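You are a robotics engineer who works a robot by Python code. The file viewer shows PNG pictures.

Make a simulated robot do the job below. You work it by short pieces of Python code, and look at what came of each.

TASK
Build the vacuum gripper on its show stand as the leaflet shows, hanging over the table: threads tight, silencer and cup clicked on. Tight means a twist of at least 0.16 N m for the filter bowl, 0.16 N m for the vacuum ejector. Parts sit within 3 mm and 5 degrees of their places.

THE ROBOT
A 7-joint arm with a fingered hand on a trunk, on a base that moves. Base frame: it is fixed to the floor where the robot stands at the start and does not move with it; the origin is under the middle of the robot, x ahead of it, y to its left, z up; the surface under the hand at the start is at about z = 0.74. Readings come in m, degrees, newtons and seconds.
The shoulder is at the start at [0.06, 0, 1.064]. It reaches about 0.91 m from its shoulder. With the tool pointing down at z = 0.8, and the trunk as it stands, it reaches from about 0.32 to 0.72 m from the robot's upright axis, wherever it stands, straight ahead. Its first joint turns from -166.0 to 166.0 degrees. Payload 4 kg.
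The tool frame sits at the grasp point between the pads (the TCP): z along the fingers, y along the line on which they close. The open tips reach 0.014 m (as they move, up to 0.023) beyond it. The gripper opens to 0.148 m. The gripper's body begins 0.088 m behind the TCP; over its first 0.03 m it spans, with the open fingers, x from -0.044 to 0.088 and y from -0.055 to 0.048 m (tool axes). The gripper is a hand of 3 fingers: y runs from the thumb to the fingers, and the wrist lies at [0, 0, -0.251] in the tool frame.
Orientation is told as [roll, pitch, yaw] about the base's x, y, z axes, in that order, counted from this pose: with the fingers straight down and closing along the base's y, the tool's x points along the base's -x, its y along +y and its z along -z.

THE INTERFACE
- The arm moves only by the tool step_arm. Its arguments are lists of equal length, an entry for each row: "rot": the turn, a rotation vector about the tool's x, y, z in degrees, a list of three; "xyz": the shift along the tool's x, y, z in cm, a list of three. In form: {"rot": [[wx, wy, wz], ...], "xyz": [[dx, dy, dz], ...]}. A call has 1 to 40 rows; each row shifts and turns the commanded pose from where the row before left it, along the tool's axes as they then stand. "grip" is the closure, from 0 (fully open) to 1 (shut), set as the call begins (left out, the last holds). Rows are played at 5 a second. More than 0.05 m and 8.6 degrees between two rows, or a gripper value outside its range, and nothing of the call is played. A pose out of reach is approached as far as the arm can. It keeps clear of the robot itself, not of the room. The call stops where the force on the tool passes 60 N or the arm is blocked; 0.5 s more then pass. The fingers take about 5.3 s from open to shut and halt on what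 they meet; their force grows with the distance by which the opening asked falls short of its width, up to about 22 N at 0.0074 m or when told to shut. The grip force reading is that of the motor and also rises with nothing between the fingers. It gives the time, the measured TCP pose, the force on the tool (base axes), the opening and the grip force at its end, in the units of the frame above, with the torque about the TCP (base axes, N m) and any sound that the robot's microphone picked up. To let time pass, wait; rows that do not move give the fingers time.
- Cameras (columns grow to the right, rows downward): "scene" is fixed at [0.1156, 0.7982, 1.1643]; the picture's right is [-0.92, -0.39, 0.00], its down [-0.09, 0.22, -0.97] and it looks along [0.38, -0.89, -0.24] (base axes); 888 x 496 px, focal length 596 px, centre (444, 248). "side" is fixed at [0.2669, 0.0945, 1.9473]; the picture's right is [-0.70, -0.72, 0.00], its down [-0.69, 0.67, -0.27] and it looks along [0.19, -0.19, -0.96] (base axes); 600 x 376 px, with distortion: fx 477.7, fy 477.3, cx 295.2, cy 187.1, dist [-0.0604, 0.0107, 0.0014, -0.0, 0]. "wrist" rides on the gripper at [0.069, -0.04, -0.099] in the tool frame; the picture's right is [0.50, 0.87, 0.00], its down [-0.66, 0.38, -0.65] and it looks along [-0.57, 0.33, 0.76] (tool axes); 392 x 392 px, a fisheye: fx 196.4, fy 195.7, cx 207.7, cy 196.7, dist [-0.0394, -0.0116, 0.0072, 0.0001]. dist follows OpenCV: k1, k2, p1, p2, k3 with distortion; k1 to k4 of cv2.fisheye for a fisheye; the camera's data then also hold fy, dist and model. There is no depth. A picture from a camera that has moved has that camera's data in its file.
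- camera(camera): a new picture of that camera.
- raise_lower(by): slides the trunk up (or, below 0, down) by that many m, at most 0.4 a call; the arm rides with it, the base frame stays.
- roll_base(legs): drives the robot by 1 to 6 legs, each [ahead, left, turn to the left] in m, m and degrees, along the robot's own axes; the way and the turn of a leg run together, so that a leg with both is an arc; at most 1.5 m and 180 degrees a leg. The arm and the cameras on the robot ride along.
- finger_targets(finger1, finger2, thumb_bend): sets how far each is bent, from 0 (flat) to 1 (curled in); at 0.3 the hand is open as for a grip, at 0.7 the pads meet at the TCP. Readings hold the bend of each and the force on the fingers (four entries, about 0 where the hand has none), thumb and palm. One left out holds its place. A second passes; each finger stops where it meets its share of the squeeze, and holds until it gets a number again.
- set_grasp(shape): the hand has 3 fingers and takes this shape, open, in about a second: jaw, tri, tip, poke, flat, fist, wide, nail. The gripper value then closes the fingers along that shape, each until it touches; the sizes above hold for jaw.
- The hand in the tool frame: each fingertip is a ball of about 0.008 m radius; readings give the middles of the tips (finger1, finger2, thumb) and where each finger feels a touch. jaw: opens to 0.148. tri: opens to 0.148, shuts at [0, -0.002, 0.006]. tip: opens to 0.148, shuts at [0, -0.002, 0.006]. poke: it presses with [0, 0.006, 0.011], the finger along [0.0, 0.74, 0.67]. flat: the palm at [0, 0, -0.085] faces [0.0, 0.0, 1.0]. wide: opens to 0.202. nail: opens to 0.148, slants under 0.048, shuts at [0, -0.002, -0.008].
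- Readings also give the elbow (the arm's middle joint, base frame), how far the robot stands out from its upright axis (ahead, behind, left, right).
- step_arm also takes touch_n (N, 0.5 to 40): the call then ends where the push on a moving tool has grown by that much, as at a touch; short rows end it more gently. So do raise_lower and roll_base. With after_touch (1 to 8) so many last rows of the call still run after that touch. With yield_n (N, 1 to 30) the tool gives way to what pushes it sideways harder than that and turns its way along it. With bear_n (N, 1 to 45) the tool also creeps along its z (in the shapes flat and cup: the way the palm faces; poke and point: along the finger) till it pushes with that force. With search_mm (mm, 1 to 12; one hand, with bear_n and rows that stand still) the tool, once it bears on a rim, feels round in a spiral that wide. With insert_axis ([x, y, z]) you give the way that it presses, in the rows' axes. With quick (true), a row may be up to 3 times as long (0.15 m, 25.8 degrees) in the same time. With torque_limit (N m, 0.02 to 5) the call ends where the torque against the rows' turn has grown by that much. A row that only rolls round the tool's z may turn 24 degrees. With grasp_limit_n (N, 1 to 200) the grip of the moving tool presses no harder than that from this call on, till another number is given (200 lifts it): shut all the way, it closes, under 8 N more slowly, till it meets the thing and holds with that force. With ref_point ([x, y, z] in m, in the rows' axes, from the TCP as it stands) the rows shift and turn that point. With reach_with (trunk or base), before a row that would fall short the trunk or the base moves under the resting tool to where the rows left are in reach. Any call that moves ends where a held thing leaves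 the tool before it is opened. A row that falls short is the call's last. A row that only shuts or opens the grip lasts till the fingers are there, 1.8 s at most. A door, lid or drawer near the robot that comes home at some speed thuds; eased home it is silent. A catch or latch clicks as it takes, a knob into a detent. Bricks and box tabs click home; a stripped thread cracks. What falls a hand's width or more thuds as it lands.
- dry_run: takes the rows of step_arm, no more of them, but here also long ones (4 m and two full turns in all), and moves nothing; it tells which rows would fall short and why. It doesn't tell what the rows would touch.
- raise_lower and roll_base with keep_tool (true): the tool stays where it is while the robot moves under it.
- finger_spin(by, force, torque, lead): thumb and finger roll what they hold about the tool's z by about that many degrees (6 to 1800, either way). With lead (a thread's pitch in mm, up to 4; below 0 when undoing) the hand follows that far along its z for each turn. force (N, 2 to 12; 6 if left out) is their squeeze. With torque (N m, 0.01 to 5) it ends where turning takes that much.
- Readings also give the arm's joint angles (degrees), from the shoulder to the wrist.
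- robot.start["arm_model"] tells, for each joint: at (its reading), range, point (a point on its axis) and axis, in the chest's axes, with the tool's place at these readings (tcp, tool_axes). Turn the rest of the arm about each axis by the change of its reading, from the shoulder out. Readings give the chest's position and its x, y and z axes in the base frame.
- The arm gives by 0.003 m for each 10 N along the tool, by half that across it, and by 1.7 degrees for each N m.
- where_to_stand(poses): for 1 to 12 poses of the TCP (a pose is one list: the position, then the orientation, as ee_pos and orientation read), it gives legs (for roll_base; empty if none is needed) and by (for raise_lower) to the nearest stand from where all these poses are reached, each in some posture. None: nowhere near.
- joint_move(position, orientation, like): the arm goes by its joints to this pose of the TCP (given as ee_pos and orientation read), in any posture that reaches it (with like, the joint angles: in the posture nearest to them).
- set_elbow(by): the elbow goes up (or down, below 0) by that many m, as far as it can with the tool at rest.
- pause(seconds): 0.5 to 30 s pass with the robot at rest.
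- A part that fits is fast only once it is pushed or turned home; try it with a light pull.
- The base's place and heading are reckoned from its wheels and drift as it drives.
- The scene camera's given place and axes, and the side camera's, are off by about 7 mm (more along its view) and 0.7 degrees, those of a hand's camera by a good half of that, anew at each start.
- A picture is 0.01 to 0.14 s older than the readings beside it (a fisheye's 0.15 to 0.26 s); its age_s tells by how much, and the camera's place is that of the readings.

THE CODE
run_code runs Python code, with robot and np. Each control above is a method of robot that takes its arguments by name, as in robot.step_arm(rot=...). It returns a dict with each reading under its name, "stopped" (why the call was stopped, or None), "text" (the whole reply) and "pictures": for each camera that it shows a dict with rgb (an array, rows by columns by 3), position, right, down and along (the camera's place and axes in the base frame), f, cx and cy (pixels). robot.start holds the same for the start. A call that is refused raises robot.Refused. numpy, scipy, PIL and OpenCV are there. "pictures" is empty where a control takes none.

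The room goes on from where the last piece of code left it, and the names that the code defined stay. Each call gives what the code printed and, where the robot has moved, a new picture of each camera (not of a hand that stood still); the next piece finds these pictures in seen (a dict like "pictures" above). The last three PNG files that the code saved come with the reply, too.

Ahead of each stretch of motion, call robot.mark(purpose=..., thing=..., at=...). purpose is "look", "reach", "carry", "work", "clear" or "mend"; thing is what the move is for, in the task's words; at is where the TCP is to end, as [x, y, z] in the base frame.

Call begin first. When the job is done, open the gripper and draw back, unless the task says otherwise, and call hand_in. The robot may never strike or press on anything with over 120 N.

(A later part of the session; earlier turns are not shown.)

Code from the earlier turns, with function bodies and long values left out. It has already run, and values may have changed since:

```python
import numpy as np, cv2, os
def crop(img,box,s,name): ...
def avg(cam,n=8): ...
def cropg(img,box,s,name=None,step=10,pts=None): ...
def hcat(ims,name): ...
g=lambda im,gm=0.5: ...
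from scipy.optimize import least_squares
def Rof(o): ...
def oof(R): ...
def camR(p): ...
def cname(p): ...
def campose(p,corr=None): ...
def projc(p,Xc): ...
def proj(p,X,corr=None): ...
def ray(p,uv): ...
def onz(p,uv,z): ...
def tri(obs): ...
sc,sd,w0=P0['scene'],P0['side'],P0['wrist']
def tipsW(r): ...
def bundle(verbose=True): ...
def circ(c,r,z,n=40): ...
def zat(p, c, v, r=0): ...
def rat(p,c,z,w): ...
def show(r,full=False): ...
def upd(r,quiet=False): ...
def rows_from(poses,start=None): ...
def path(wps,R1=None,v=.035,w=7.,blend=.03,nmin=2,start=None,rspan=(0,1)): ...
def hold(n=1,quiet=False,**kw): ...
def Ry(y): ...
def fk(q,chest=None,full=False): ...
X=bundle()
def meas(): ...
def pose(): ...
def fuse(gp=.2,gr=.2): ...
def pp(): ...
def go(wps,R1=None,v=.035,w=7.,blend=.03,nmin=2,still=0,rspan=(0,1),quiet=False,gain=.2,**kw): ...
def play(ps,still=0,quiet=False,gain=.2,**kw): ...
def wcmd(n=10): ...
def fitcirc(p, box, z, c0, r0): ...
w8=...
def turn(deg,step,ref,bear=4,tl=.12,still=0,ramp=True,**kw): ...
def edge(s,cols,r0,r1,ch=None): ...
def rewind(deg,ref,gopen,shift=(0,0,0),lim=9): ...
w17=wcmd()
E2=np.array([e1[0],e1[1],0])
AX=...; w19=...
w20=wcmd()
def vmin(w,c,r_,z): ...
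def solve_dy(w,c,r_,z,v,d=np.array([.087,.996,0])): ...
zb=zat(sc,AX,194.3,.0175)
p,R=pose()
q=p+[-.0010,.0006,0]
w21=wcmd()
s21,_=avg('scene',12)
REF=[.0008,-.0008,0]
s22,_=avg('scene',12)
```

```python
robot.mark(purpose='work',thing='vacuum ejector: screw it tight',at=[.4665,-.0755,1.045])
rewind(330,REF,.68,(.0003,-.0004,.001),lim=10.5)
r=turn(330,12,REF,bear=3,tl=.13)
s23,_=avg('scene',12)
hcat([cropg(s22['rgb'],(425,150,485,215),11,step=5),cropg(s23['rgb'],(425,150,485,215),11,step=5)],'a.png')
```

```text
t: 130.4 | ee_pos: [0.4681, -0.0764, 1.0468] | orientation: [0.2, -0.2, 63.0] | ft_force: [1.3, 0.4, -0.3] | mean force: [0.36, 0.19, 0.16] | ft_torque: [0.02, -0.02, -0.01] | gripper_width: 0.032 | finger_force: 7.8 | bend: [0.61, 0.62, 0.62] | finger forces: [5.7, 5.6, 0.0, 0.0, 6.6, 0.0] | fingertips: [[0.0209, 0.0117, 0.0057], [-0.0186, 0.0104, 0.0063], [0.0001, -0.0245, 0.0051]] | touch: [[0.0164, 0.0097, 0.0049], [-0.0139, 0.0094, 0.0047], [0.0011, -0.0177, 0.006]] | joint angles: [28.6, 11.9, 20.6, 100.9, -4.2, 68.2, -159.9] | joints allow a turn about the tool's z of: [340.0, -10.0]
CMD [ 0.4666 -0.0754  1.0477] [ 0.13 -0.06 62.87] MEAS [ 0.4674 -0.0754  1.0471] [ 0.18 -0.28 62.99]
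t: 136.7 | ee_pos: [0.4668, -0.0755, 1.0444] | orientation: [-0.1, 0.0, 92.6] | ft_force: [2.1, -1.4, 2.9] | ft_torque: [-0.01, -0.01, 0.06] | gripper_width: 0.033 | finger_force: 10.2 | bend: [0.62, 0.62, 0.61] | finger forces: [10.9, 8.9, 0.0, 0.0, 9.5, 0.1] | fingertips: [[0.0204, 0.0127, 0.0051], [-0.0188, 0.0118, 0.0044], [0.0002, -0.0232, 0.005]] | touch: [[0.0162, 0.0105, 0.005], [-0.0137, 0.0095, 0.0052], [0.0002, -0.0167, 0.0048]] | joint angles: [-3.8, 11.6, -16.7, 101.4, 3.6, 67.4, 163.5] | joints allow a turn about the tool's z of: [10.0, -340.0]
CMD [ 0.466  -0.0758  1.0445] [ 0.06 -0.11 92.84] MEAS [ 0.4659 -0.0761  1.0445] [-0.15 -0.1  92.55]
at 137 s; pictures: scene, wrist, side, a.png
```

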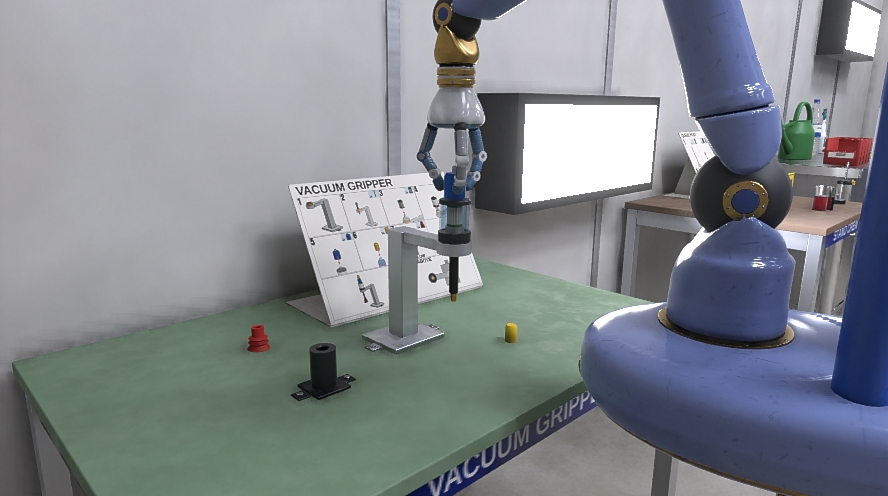

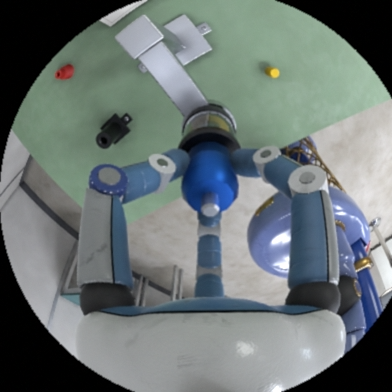

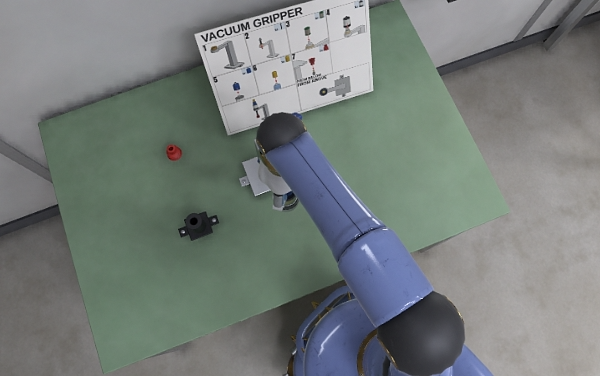

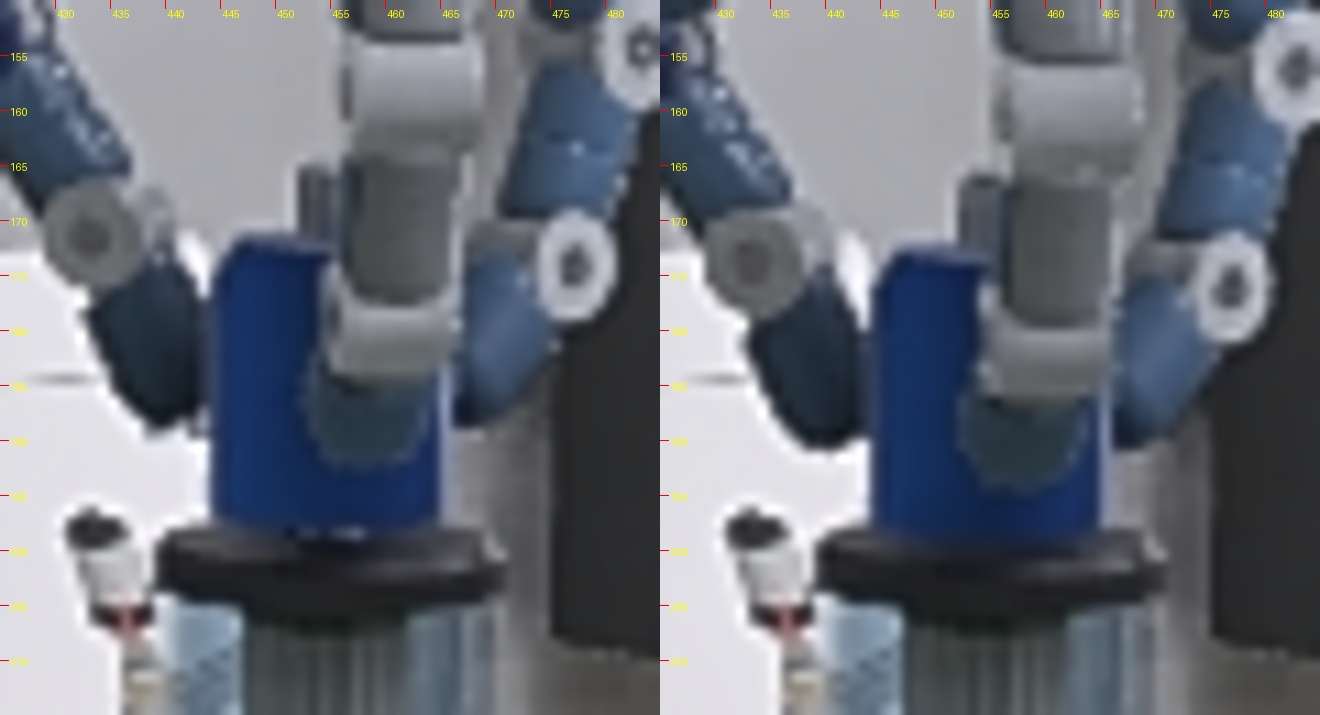

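```python
robot.mark(purpose='work',thing='vacuum ejector: screw it tight',at=[.4668,-.076,1.044])
REF=[.001,-.0002,0]
rewind(325,REF,.68,(.0006,-.0003,.003),lim=10.5)
r=turn(320,8,REF,bear=3,tl=.14)
s24,_=avg('scene',12)
hcat([cropg(s23['rgb'],(425,150,485,215),11,step=5),cropg(s24['rgb'],(425,150,485,215),11,step=5)],'a.png')
```

```text
t: 142.7 | ee_pos: [0.4679, -0.0776, 1.0476] | orientation: [0.1, 0.0, 57.9] | ft_force: [0.3, 0.0, 0.4] | mean force: [0.05, -0.04, 0.28] | ft_torque: [-0.01, -0.02, 0.02] | gripper_width: 0.0314 | finger_force: 7.5 | bend: [0.61, 0.62, 0.62] | finger forces: [6.5, 5.9, 0.0, 0.1, 6.7, 0.0] | fingertips: [[0.0209, 0.0121, 0.0055], [-0.0194, 0.0118, 0.0045], [-0.0004, -0.0236, 0.0062]] | touch: [[0.0165, 0.0092, 0.0061], [-0.0148, 0.0077, 0.0044], [0.0006, -0.0176, 0.0062]] | joint angles: [24.7, 11.7, 16.2, 100.8, -3.5, 68.0, -155.4] | joints allow a turn about the tool's z of: [330.0, -20.0]
CMD [ 0.4673 -0.0761  1.0463] [ 0.11 -0.05 57.87] MEAS [ 0.4676 -0.0762  1.0473] [ 0.07 -0.05 57.87]
t: 151.1 | ee_pos: [0.4668, -0.0768, 1.0438] | orientation: [-0.2, 0.0, 97.7] | ft_force: [2.6, 0.9, 3.6] | ft_torque: [-0.01, 0.0, 0.01] | gripper_width: 0.033 | finger_force: 10.5 | bend: [0.62, 0.63, 0.61] | finger forces: [10.4, 8.5, 0.0, 0.1, 11.4, 0.0] | fingertips: [[0.0189, 0.012, 0.0059], [-0.0195, 0.0117, 0.0052], [0.0, -0.0231, 0.0051]] | touch: [[0.0165, 0.0096, 0.0056], [-0.0152, 0.0089, 0.0051], [0.0008, -0.018, 0.0054]] | joint angles: [-5.7, 11.6, -18.9, 101.7, 4.2, 67.1, 157.7] | joints allow a turn about the tool's z of: [20.0, -340.0]
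CMD [ 0.4666 -0.0761  1.0434] [ 0.02 -0.1  97.86] MEAS [ 0.4669 -0.0756  1.0434] [-0.31 -0.02 97.76]
at 151 s; pictures: scene, wrist, side, a.png
```

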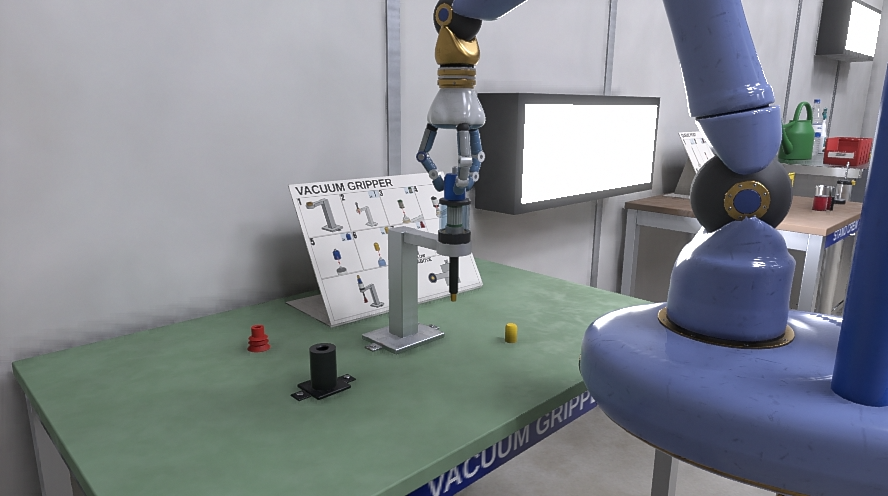

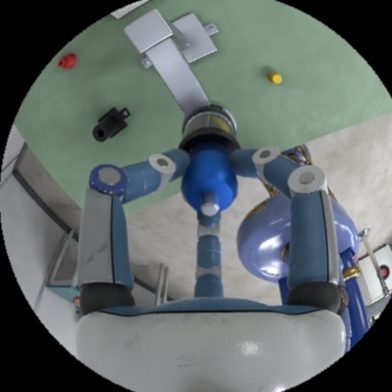

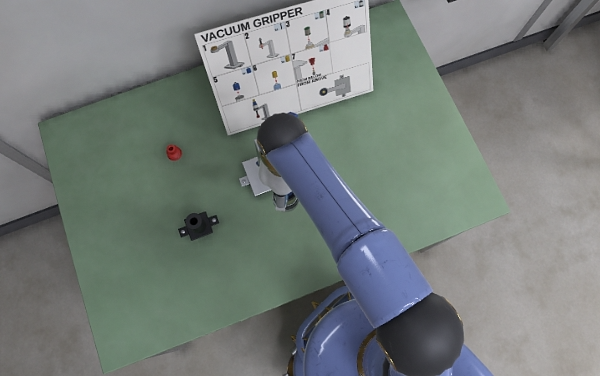

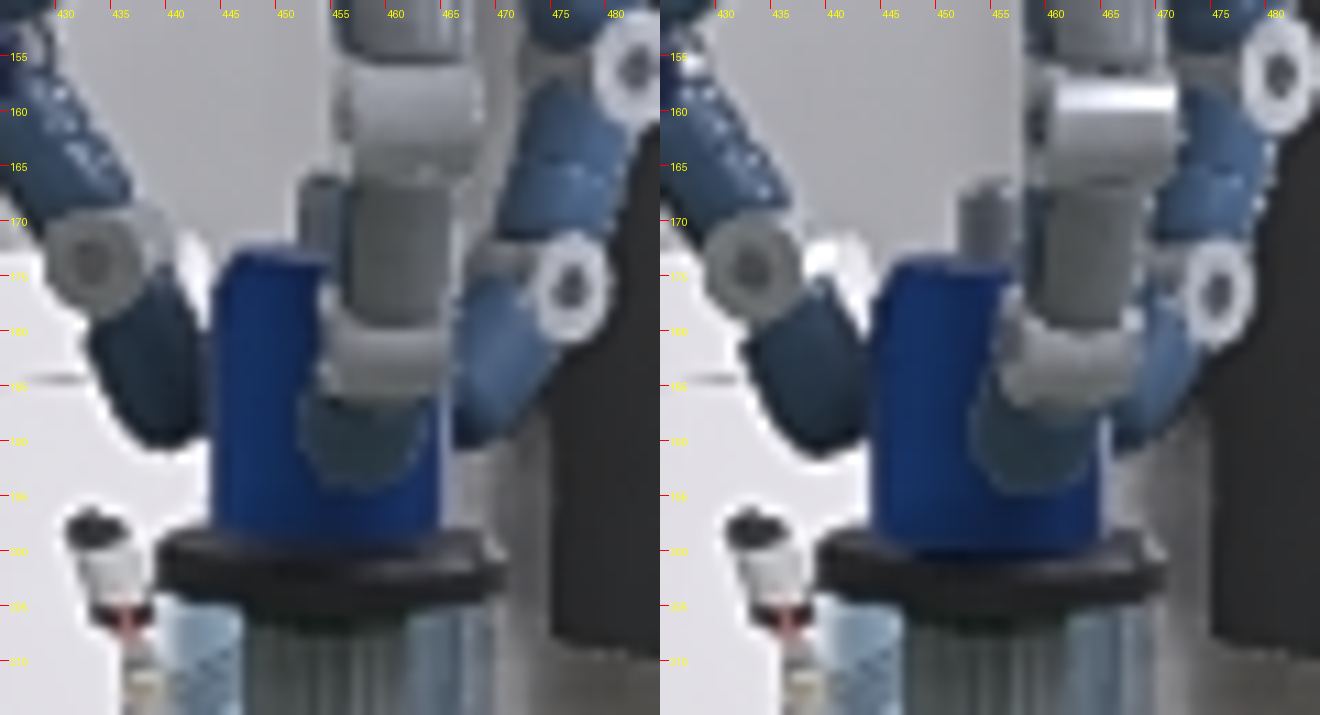

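```python
robot.mark(purpose='work',thing='vacuum ejector: screw it tight',at=[.467,-.076,1.044])
rewind(300,REF,.68,(.0005,.0001,.002),lim=11.5)
r=turn(280,8,REF,bear=3,tl=.14)
s25,_=avg('scene',12)
hcat([cropg(s24['rgb'],(425,150,485,215),11,step=5),cropg(s25['rgb'],(425,150,485,215),11,step=5)],'a.png')
```

```text
t: 157.9 | ee_pos: [0.4679, -0.0776, 1.0433] | orientation: [0.4, 0.1, 37.9] | ft_force: [-0.7, -0.7, -0.7] | mean force: [0.07, -0.1, 0.16] | ft_torque: [0.0, 0.01, 0.02] | gripper_width: 0.0333 | finger_force: 8.6 | bend: [0.61, 0.62, 0.61] | finger forces: [6.1, 5.4, 0.1, 0.0, 6.8, 0.0] | fingertips: [[0.0207, 0.0115, 0.0055], [-0.0196, 0.0113, 0.0054], [-0.0001, -0.0227, 0.0043]] | touch: [[0.0154, 0.0092, 0.006], [-0.0149, 0.0088, 0.005], [0.0002, -0.0167, 0.0049]] | joint angles: [21.7, 11.9, 12.6, 100.9, -2.6, 67.8, -136.4] | joints allow a turn about the tool's z of: [320.0, -40.0]
CMD [ 0.4681 -0.0762  1.0449] [ 0.12 -0.03 37.85] MEAS [ 0.4682 -0.0769  1.0433] [ 0.3   0.04 37.92]
t: 161.2 | ee_pos: [0.4669, -0.0788, 1.0435] | orientation: [0.0, 0.1, -63.7] | ft_force: [-0.5, -0.4, 1.0] | ft_torque: [0.02, 0.0, 0.13] | gripper_width: 0.0333 | finger_force: 11.5 | bend: [0.61, 0.63, 0.61] | finger forces: [10.1, 9.1, 0.1, 0.0, 11.6, 0.1] | fingertips: [[0.0227, 0.0107, 0.0046], [-0.0176, 0.0105, 0.0054], [-0.0001, -0.0227, 0.0043]] | touch: [[0.0186, 0.0082, 0.0052], [-0.0137, 0.0095, 0.0051], [0.001, -0.018, 0.0051]] | joint angles: [12.1, 11.5, 1.3, 101.3, -0.3, 67.2, -37.0] | joints allow a turn about the tool's z of: [210.0, -140.0] | stopped in row 14: the torque grew by the amount asked; the commanded pose is now the measured one
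CMD [ 0.468  -0.0779  1.0432] [ -0.     0.11 -63.76] MEAS [ 0.4673 -0.0787  1.0432] [ -0.03  -0.01 -63.76]
at 161 s; pictures: scene, wrist, side, a.png
```

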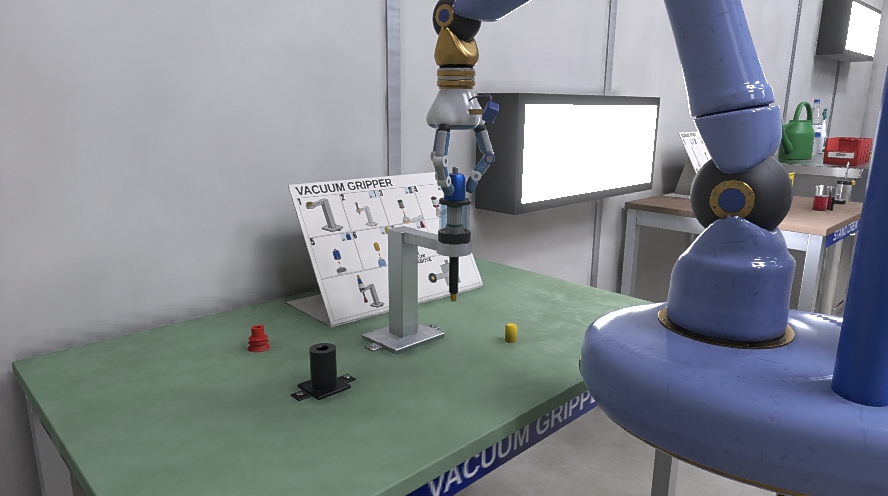

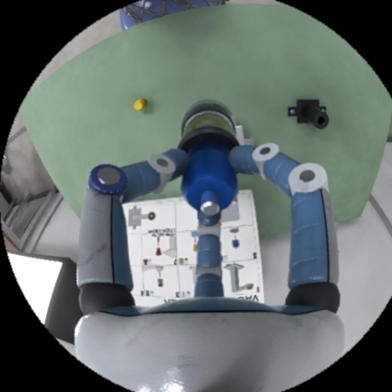

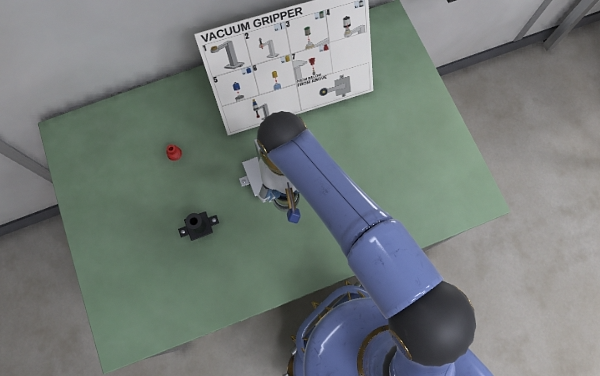

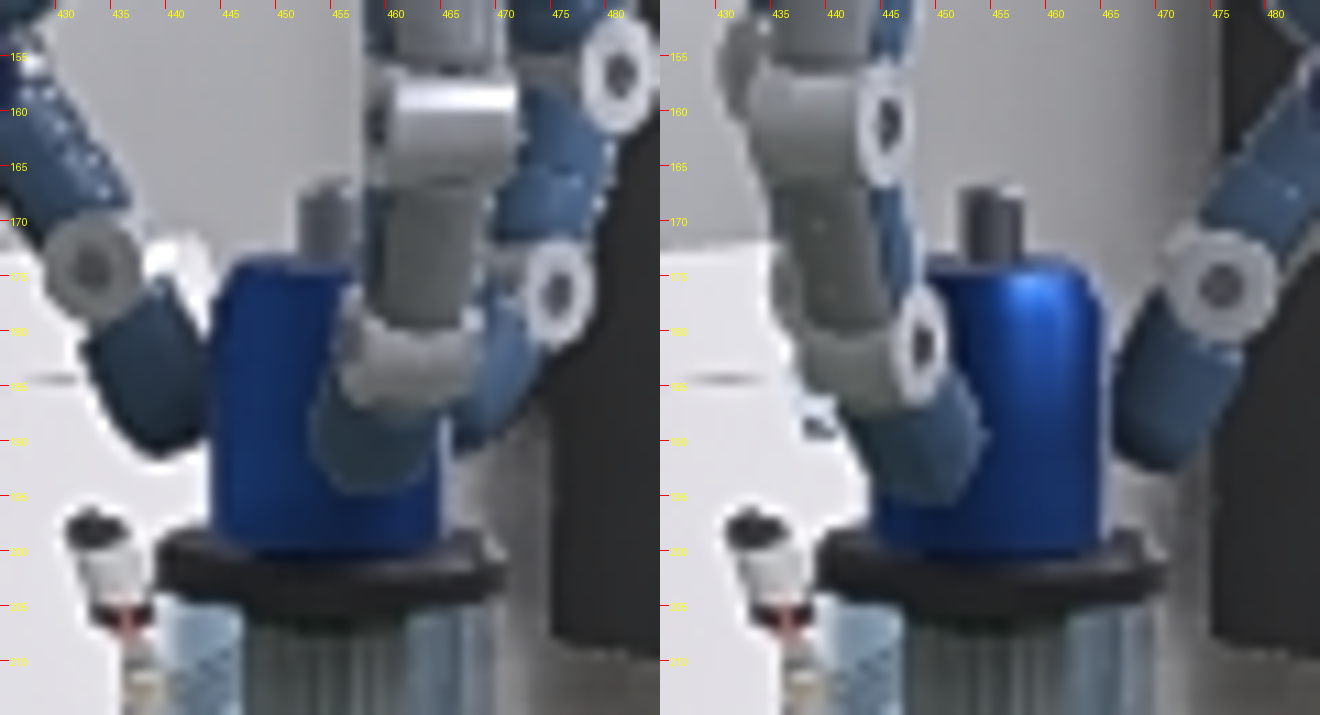

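```python
robot.mark(purpose='work',thing='vacuum ejector: screw it tight',at=[.4675,-.078,1.043])
r=turn(9,1.5,REF,bear=None,tl=.2,still=2)
```

```text
t: 165.2 | ee_pos: [0.4667, -0.0793, 1.0436] | orientation: [0.0, 0.3, -72.7] | ft_force: [-1.0, 0.2, -0.5] | mean force: [-0.26, -0.2, 0.52] | ft_torque: [-0.01, 0.02, 0.27] | gripper_width: 0.0328 | finger_force: 11.3 | bend: [0.61, 0.63, 0.61] | finger forces: [10.6, 8.9, 0.1, 0.0, 11.6, 0.1] | fingertips: [[0.0227, 0.0107, 0.0046], [-0.0191, 0.0106, 0.0054], [-0.0001, -0.0227, 0.0043]] | touch: [[0.0183, 0.0079, 0.0054], [-0.0139, 0.0069, 0.005], [0.0008, -0.018, 0.0056]] | joint angles: [11.4, 11.6, 0.3, 101.2, 0.1, 67.3, -28.5] | joints allow a turn about the tool's z of: [210.0, -150.0]
CMD [ 0.4678 -0.078   1.0432] [ -0.02   0.11 -72.75] MEAS [ 0.4677 -0.0789  1.0428] [ -0.04   0.12 -72.67]
at 165 s; pictures: scene, wrist, side
```

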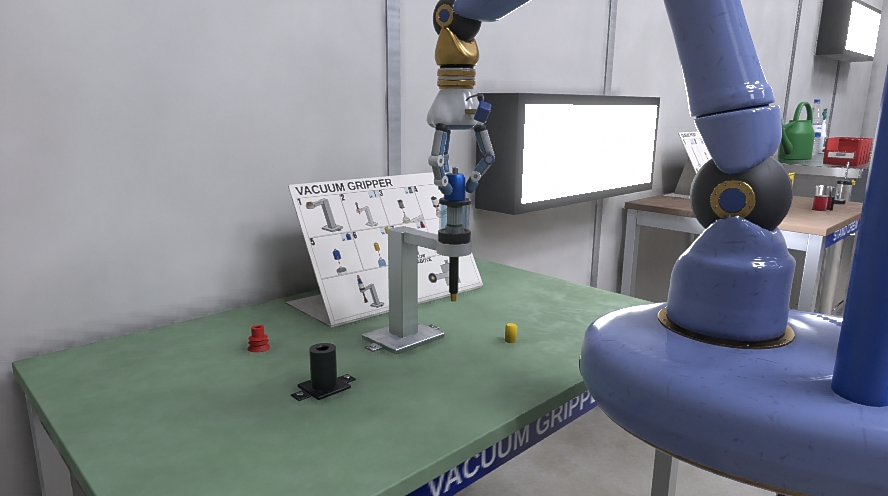

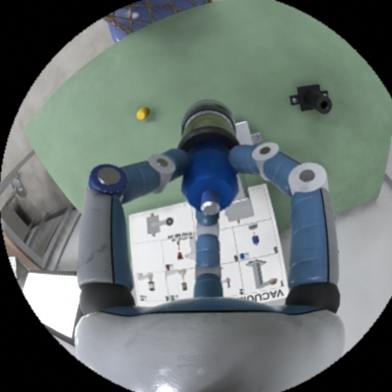

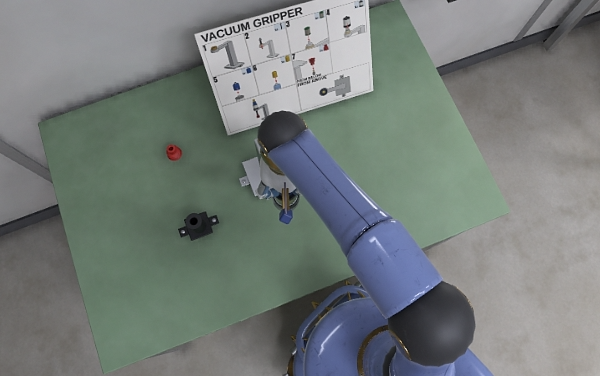

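```python
p,R=pose();SI=X['siltop']
robot.mark(purpose='clear',thing='vacuum ejector',at=p.tolist())
hold(1,grip=.66,quiet=True);fuse(.3,.4);p,R=pose()
robot.mark(purpose='reach',thing='silencer',at=[SI[0],SI[1],.764])
wps=[[p[0],p[1],1.12],[SI[0],SI[1],1.09],[SI[0],SI[1],.81]]
print(np.array([a for a,b in path(wps,Ry(-30),blend=.05,v=.035)])[:12])
r=go(wps,Ry(-30),blend=.05,v=.035,still=1,rspan=(.12,.9))
w26=wcmd();s26,_=avg('scene',12)
hcat([cropg(w26['rgb'],(175,110,240,180),12,step=5,pts=proj(w26,np.r_[circ(SI,.011,.766),circ(SI,.011,.739),circ(SI,.008,.7703,16)])),cropg(s26['rgb'],(425,155,485,260),8,step=5)],'a.png')
```

```text
[[ 0.4676 -0.0787  1.047 ]
 [ 0.4676 -0.0787  1.0583]
 [ 0.4676 -0.0787  1.0771]
 [ 0.4647 -0.0838  1.1022]
 [ 0.4491 -0.1108  1.111 ]
 [ 0.4325 -0.1396  1.1043]
 [ 0.4162 -0.1678  1.0952]
 [ 0.404  -0.189   1.0726]
 [ 0.4004 -0.1953  1.0398]
 [ 0.4004 -0.1953  1.0059]
 [ 0.4004 -0.1953  0.972 ]
 [ 0.4004 -0.1953  0.9381]]
t: 170.4 | ee_pos: [0.3987, -0.1947, 0.8079] | orientation: [0.0, -0.2, -29.9] | ft_force: [0.8, 0.3, -0.6] | ft_torque: [0.01, 0.01, 0.0] | gripper_width: 0.0501 | finger_force: 0.0 | bend: [0.56, 0.57, 0.56] | finger forces: [0.0, 0.1, 0.1, 0.0, 0.0, 0.1] | fingertips: [[0.0293, 0.0158, 0.0053], [-0.0284, 0.0155, 0.0059], [0.0004, -0.0326, 0.0058]] | joint angles: [28.4, 31.9, -1.7, 120.7, 1.8, 27.3, -91.6] | joints allow a turn about the tool's z of: [320.0, -140.0]
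CMD [ 0.4002 -0.1952  0.8096] [ -0.02  -0.05 -29.99] MEAS [ 0.3995 -0.1948  0.8081] [ -0.1   -0.23 -29.94]
at 170 s; pictures: scene, wrist, side, a.png
```

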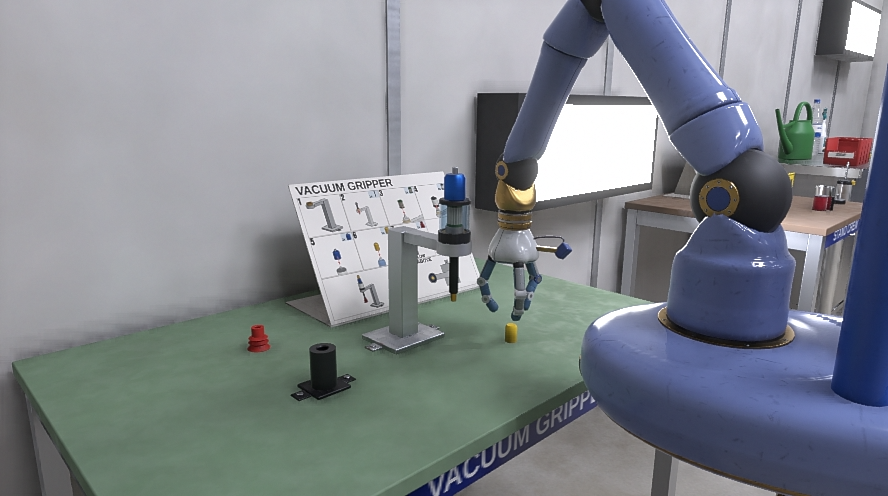

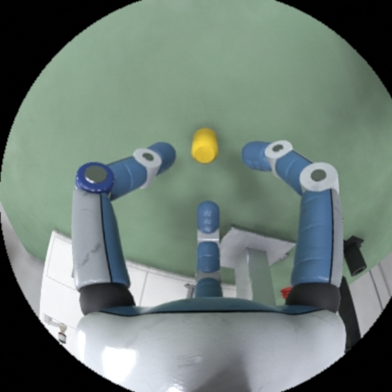

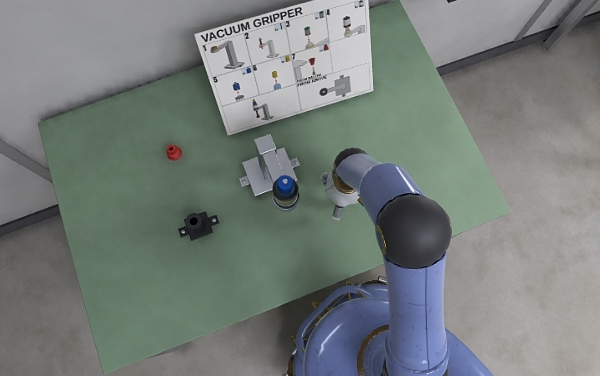

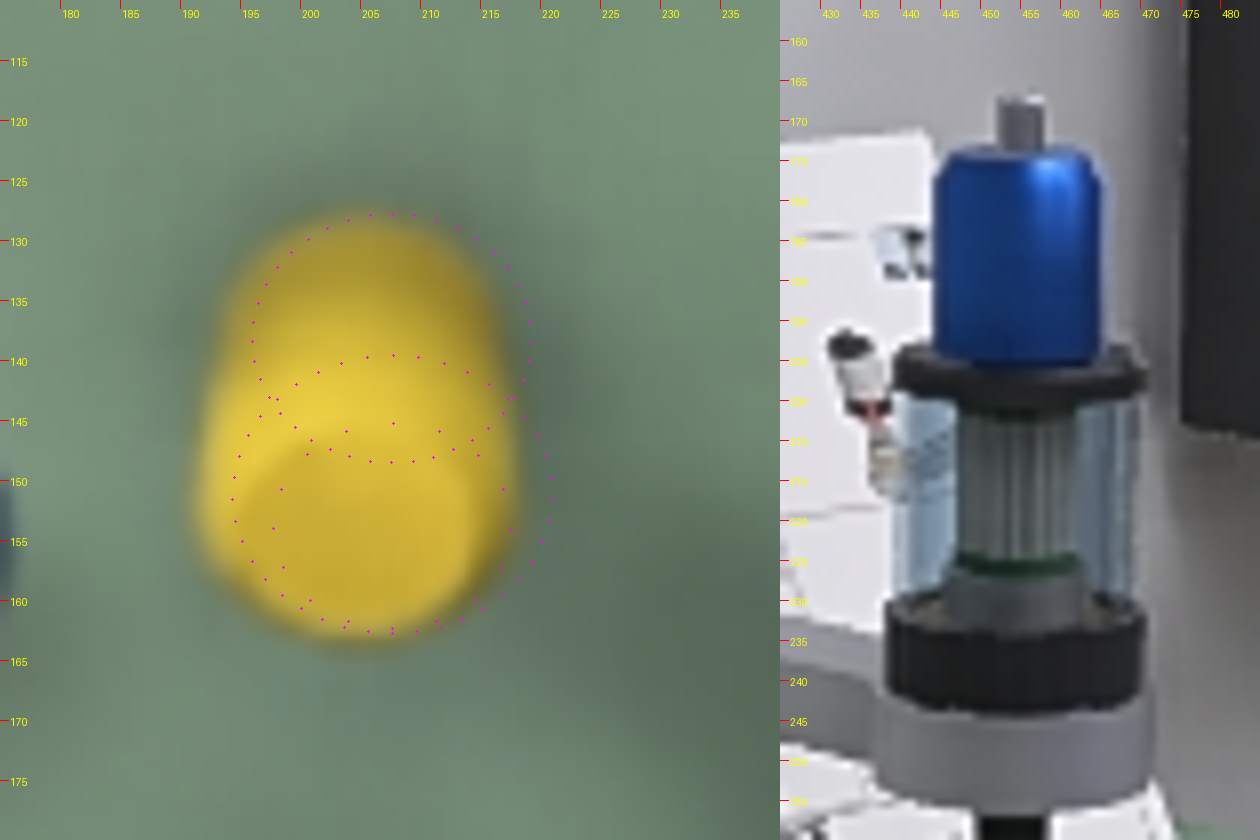

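```python
c=onz(w26,(204.5,154.6),.7703);print(c)
OFF=np.array([.0006,.0005,0])
q=c-Ry(-30)@OFF
robot.mark(purpose='reach',thing='silencer',at=[q[0],q[1],.762])
go([[q[0],q[1],.793],[q[0],q[1],.762]],Ry(-30),v=.02,blend=.015,grip=.73)
r=hold(1,grip=1.0,grasp_limit_n=17)
w27=wcmd()
if .014<r['gripper_width']<.025 and r['finger_force']>6:
    AX=np.array([.4675,-.0768,0]);R1=Ry(-5);q=AX-R1@OFF;p,R=pose()
    robot.mark(purpose='carry',thing="silencer onto the ejector's nipple",at=[q[0],q[1],1.082])
    r=go([[p[0],p[1],1.10],[q[0],q[1],1.14],[q[0],q[1],1.102]],R1,blend=.05,v=.035,still=1,rspan=(.08,.9))
    w28=wcmd();s28,_=avg('scene',12)
    hcat([cropg(w28['rgb'],(170,110,245,215),10,step=5),cropg(s28['rgb'],(425,125,485,205),13,step=5)],'a.png')
    hcat([cropg(g(w['rgb'],1),(180,140,240,215),11,step=5) for w in (w27,w28)],'b.png')
```

```text
[ 0.4009 -0.198   0.7703]
t: 171.7 | ee_pos: [0.4023, -0.1985, 0.7612] | orientation: [0.0, -0.2, -29.9] | ft_force: [-0.4, 0.3, -0.7] | ft_torque: [0.02, 0.0, -0.01] | gripper_width: 0.0388 | finger_force: 0.2 | bend: [0.59, 0.6, 0.59] | finger forces: [0.0, 0.1, 0.0, 0.0, 0.1, 0.0] | fingertips: [[0.0236, 0.0137, 0.0062], [-0.0234, 0.0132, 0.0058], [-0.0006, -0.0283, 0.006]] | joint angles: [29.2, 39.5, -1.1, 119.0, 1.7, 21.3, -91.7] | joints allow a turn about the tool's z of: [320.0, -140.0]
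CMD [ 0.4015 -0.1986  0.7619] [ -0.    -0.05 -29.99] MEAS [ 0.4026 -0.1983  0.7613] [ -0.01  -0.26 -29.94]
t: 173.2 | ee_pos: [0.4023, -0.1985, 0.7613] | orientation: [-0.1, -0.2, -29.9] | ft_force: [-0.2, 0.1, -0.2] | mean force: [0.05, -0.24, 0.2] | ft_torque: [0.02, 0.0, -0.02] | gripper_width: 0.0146 | finger_force: 11.5 | bend: [0.64, 0.67, 0.66] | finger forces: [12.5, 10.4, 0.0, 0.0, 12.1, 0.0] | fingertips: [[0.016, 0.011, 0.0062], [-0.0116, 0.007, 0.0061], [0.0001, -0.0146, 0.0067]] | touch: [[0.0125, 0.0077, 0.0064], [-0.0071, 0.0054, 0.0055], [0.0018, -0.0102, 0.0058]] | joint angles: [29.2, 39.5, -1.1, 119.0, 1.7, 21.3, -91.7] | joints allow a turn about the tool's z of: [320.0, -140.0]
t: 177.7 | ee_pos: [0.4697, -0.0774, 1.103] | orientation: [-0.2, 0.0, -5.2] | ft_force: [0.3, -0.2, -0.6] | ft_torque: [0.03, -0.03, 0.0] | gripper_width: 0.0143 | finger_force: 11.8 | bend: [0.64, 0.67, 0.67] | finger forces: [14.2, 8.5, 0.0, 0.0, 12.9, 0.1] | fingertips: [[0.0168, 0.01, 0.0061], [-0.0106, 0.0074, 0.005], [0.0001, -0.0146, 0.0067]] | touch: [[0.012, 0.0069, 0.006], [-0.0061, 0.0047, 0.0065], [0.002, -0.0102, 0.0056]] | joint angles: [20.0, 9.7, 10.6, 93.1, -2.1, 77.4, -93.9] | joints allow a turn about the tool's z of: [270.0, -80.0]
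CMD [ 0.4683 -0.0774  1.1022] [-0.04 -0.01 -5.04] MEAS [ 0.4693 -0.0774  1.103 ] [-0.19 -0.03 -5.22]
at 178 s; pictures: scene, wrist, side, a.png, b.png
```

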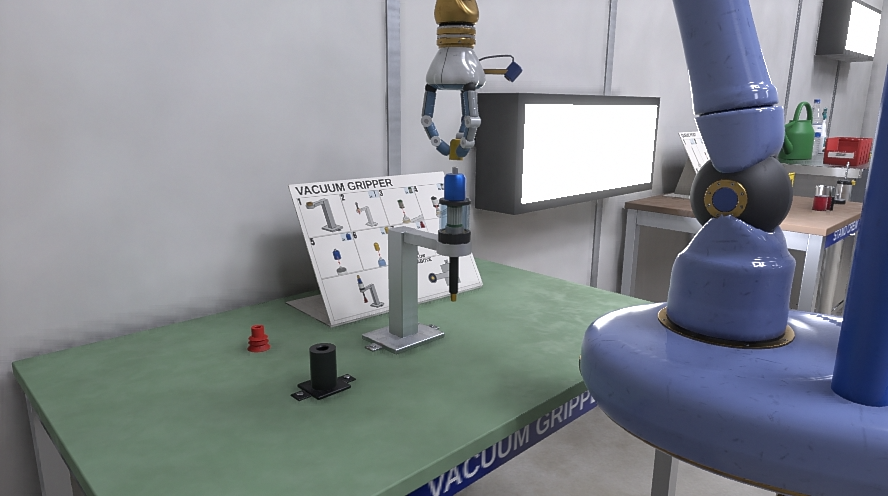

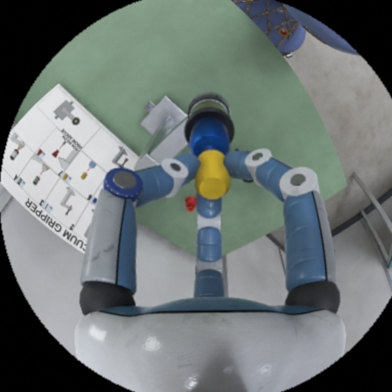

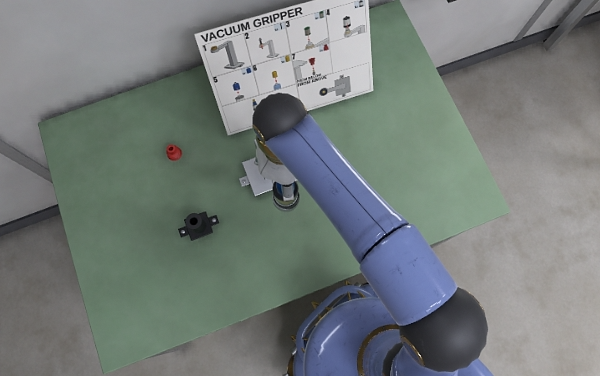

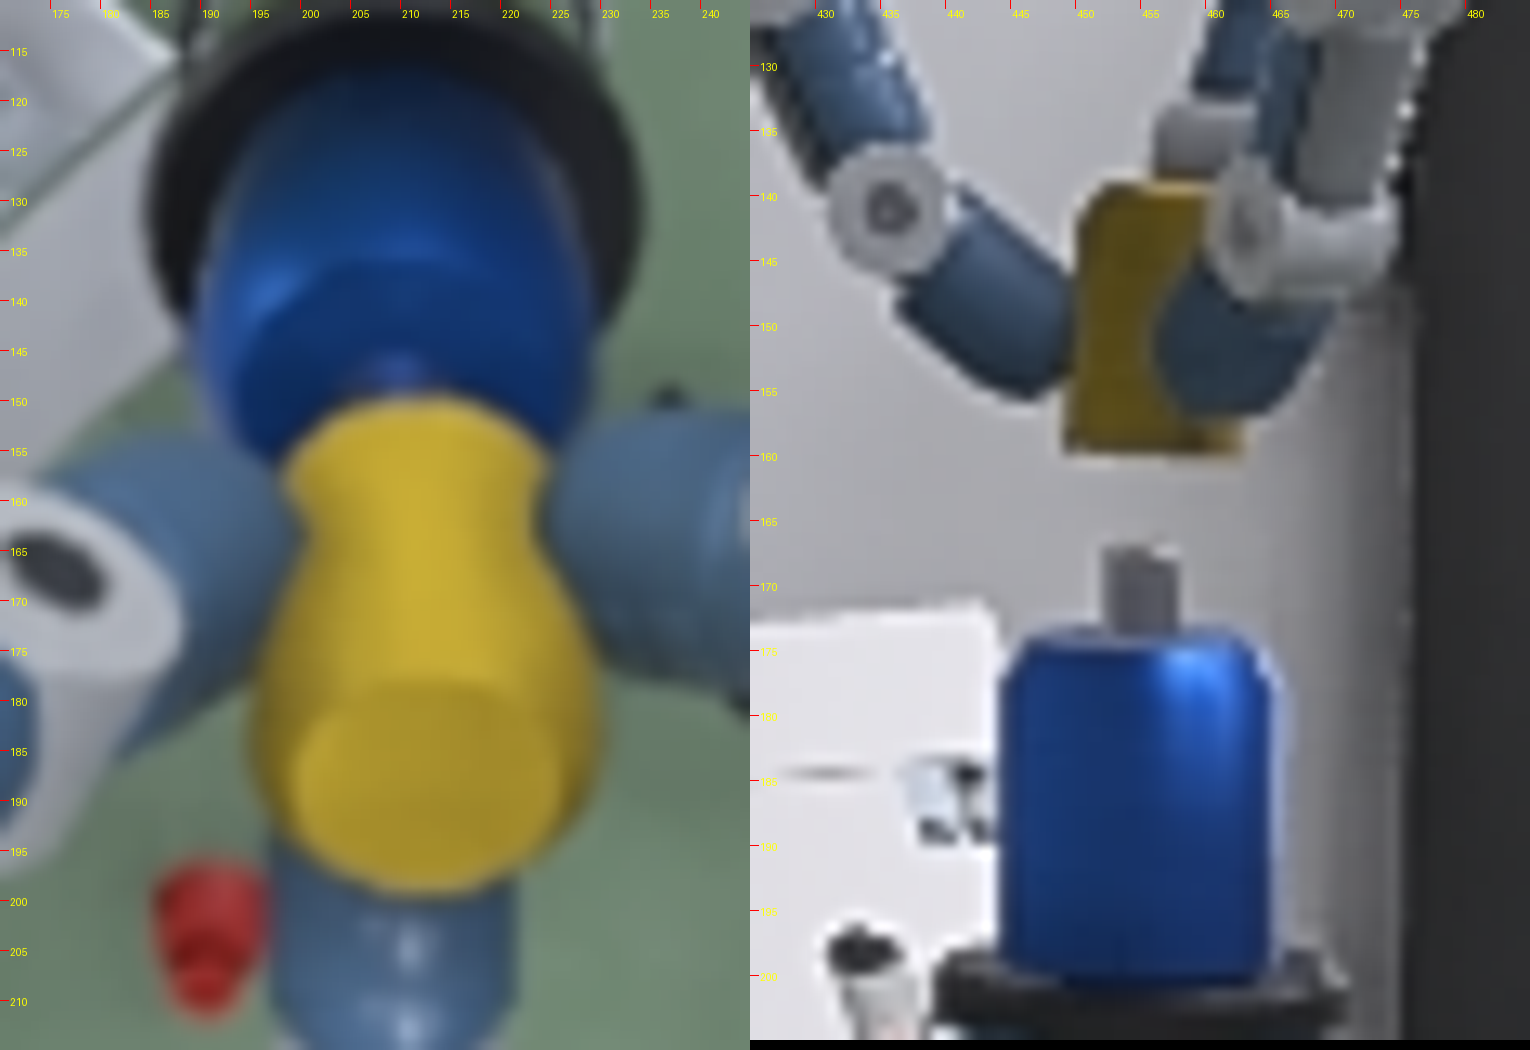

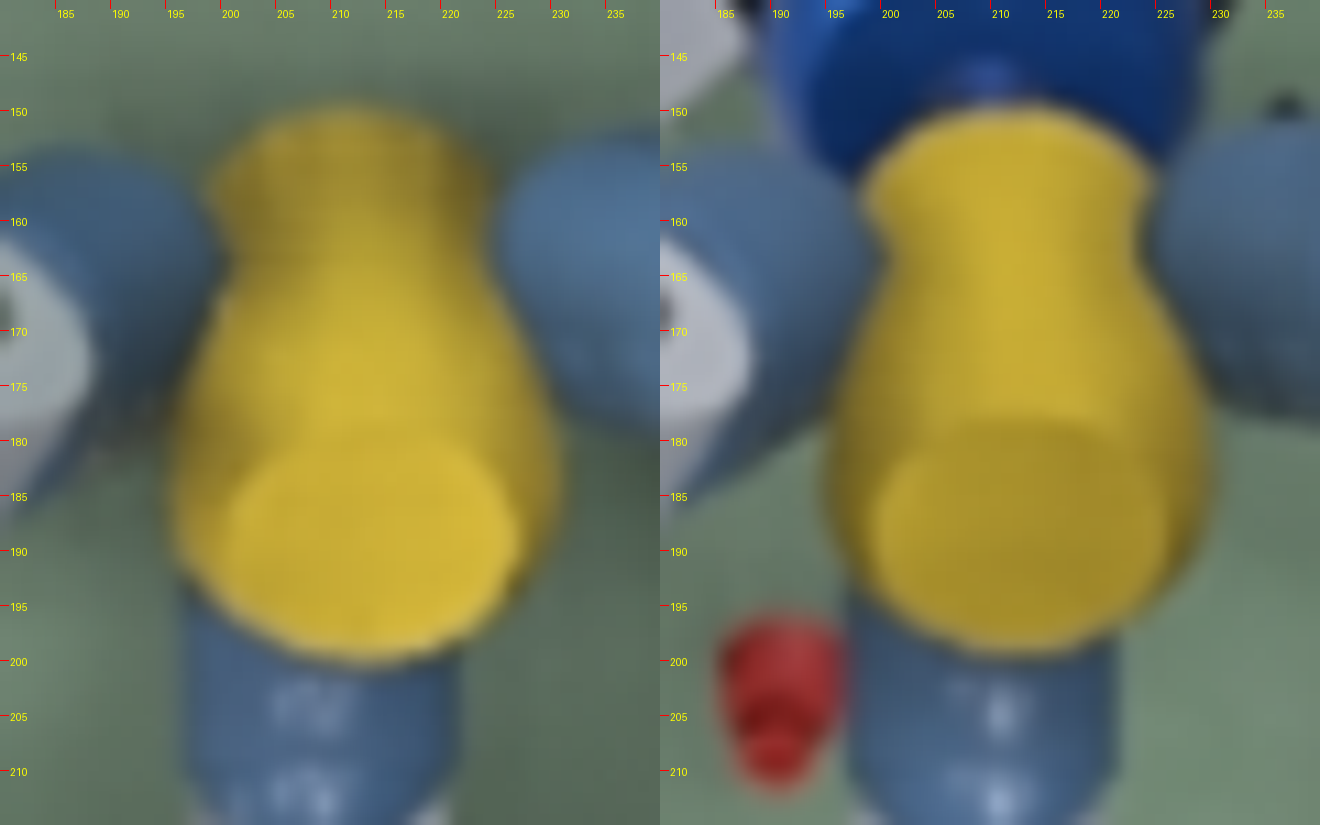

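```python
p,R=pose()
a=s28['rgb'];yb=a[:,:,0]-a[:,:,2]
for row in range(141,161,2):
    l=yb[row,446:455];h=(l[:2].mean()+l[-3:].mean())/2;i=np.argmax(l>h);print(row,round(446+i-.5+(h-l[i-1])/(l[i]-l[i-1]),2),end='; ')
zb=zat(sc,AX,160.3,.011);zt=zat(sc,AX,139.3);ze=zat(sc,AX,173.9);zn=zat(sc,AX,167.3);print('\n',zb,zt,ze,zn)
top,e=fitcirc(w28,(199.2,226.2,177.7,199.4),zt,p,.008);print('top',top,e)
bot=tri([(w28,(211.5,162.0)),(sc,(456.0,159.6))]);print('bot',bot,proj(w28,circ(bot,.011,zb,200))[:,1].min(),'seen 149.4')
nip=tri([(w28,(209.3,149.5)),(sc,(454.9,173.9))]);print('ej',nip,proj(w28,circ(nip,.0133,ze,200))[:,1].min(),'seen 136')
print(proj(sc,bot),proj(sc,nip),proj(sc,np.r_[top[:2],zt]))
```

```text
141 451.03; 143 450.33; 145 449.96; 147 450.01; 149 450.03; 151 449.85; 153 449.47; 155 449.44; 157 449.59; 159 449.63; 
 1.0793445327041487 1.111189742416571 1.0567844521494696 1.067276369438322
top [ 0.4649 -0.0758  0.0082] [-0.18  0.18  0.22 -0.24]
bot [ 0.4652 -0.0759  1.0796] 148.70499474842566 seen 149.4
ej [ 0.4671 -0.0766  1.0568] 135.2021208472995 seen 136
[[456.0418 159.6256]] [[454.9619 173.9327]] [[456.347 139.373]]
at 178 s; pictures: none, as the robot has not moved
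```

```python
p,R=pose();q=p+[.0018,-.0007,0]
robot.mark(purpose='carry',thing="silencer onto the ejector's nipple",at=[q[0],q[1],1.080])
r=go([q+[0,0,-.005],q+[0,0,-.023]],R,v=.0025,blend=.003,touch_n=5)
w29=wcmd();s29,_=avg('scene',12)
hcat([cropg(w29['rgb'],(170,110,245,215),10,step=5),cropg(s29['rgb'],(425,125,485,205),13,step=5)],'a.png')
```

```text
t: 180.8 | ee_pos: [0.4695, -0.08, 1.0793] | orientation: [-0.3, 0.0, -5.2] | ft_force: [-0.1, -1.2, 2.6] | ft_torque: [-0.02, 0.04, -0.02] | gripper_width: 0.0153 | finger_force: 17.0 | bend: [0.64, 0.67, 0.66] | finger forces: [19.4, 11.4, 0.0, 0.1, 18.0, 0.0] | fingertips: [[0.0168, 0.01, 0.0061], [-0.0119, 0.0068, 0.0047], [0.0003, -0.0141, 0.0057]] | touch: [[0.0112, 0.0072, 0.0064], [-0.0064, 0.0063, 0.0053], [0.0023, -0.0095, 0.0065]] | joint angles: [19.9, 10.6, 10.6, 96.0, -2.3, 73.6, -93.7] | joints allow a turn about the tool's z of: [270.0, -80.0] | heard: snap
CMD [ 0.47   -0.0782  1.0792] [-0.09 -0.01 -5.08] MEAS [ 0.4698 -0.079   1.0792] [-0.28 -0.03 -5.22]
at 181 s; pictures: scene, wrist, side, a.png
```

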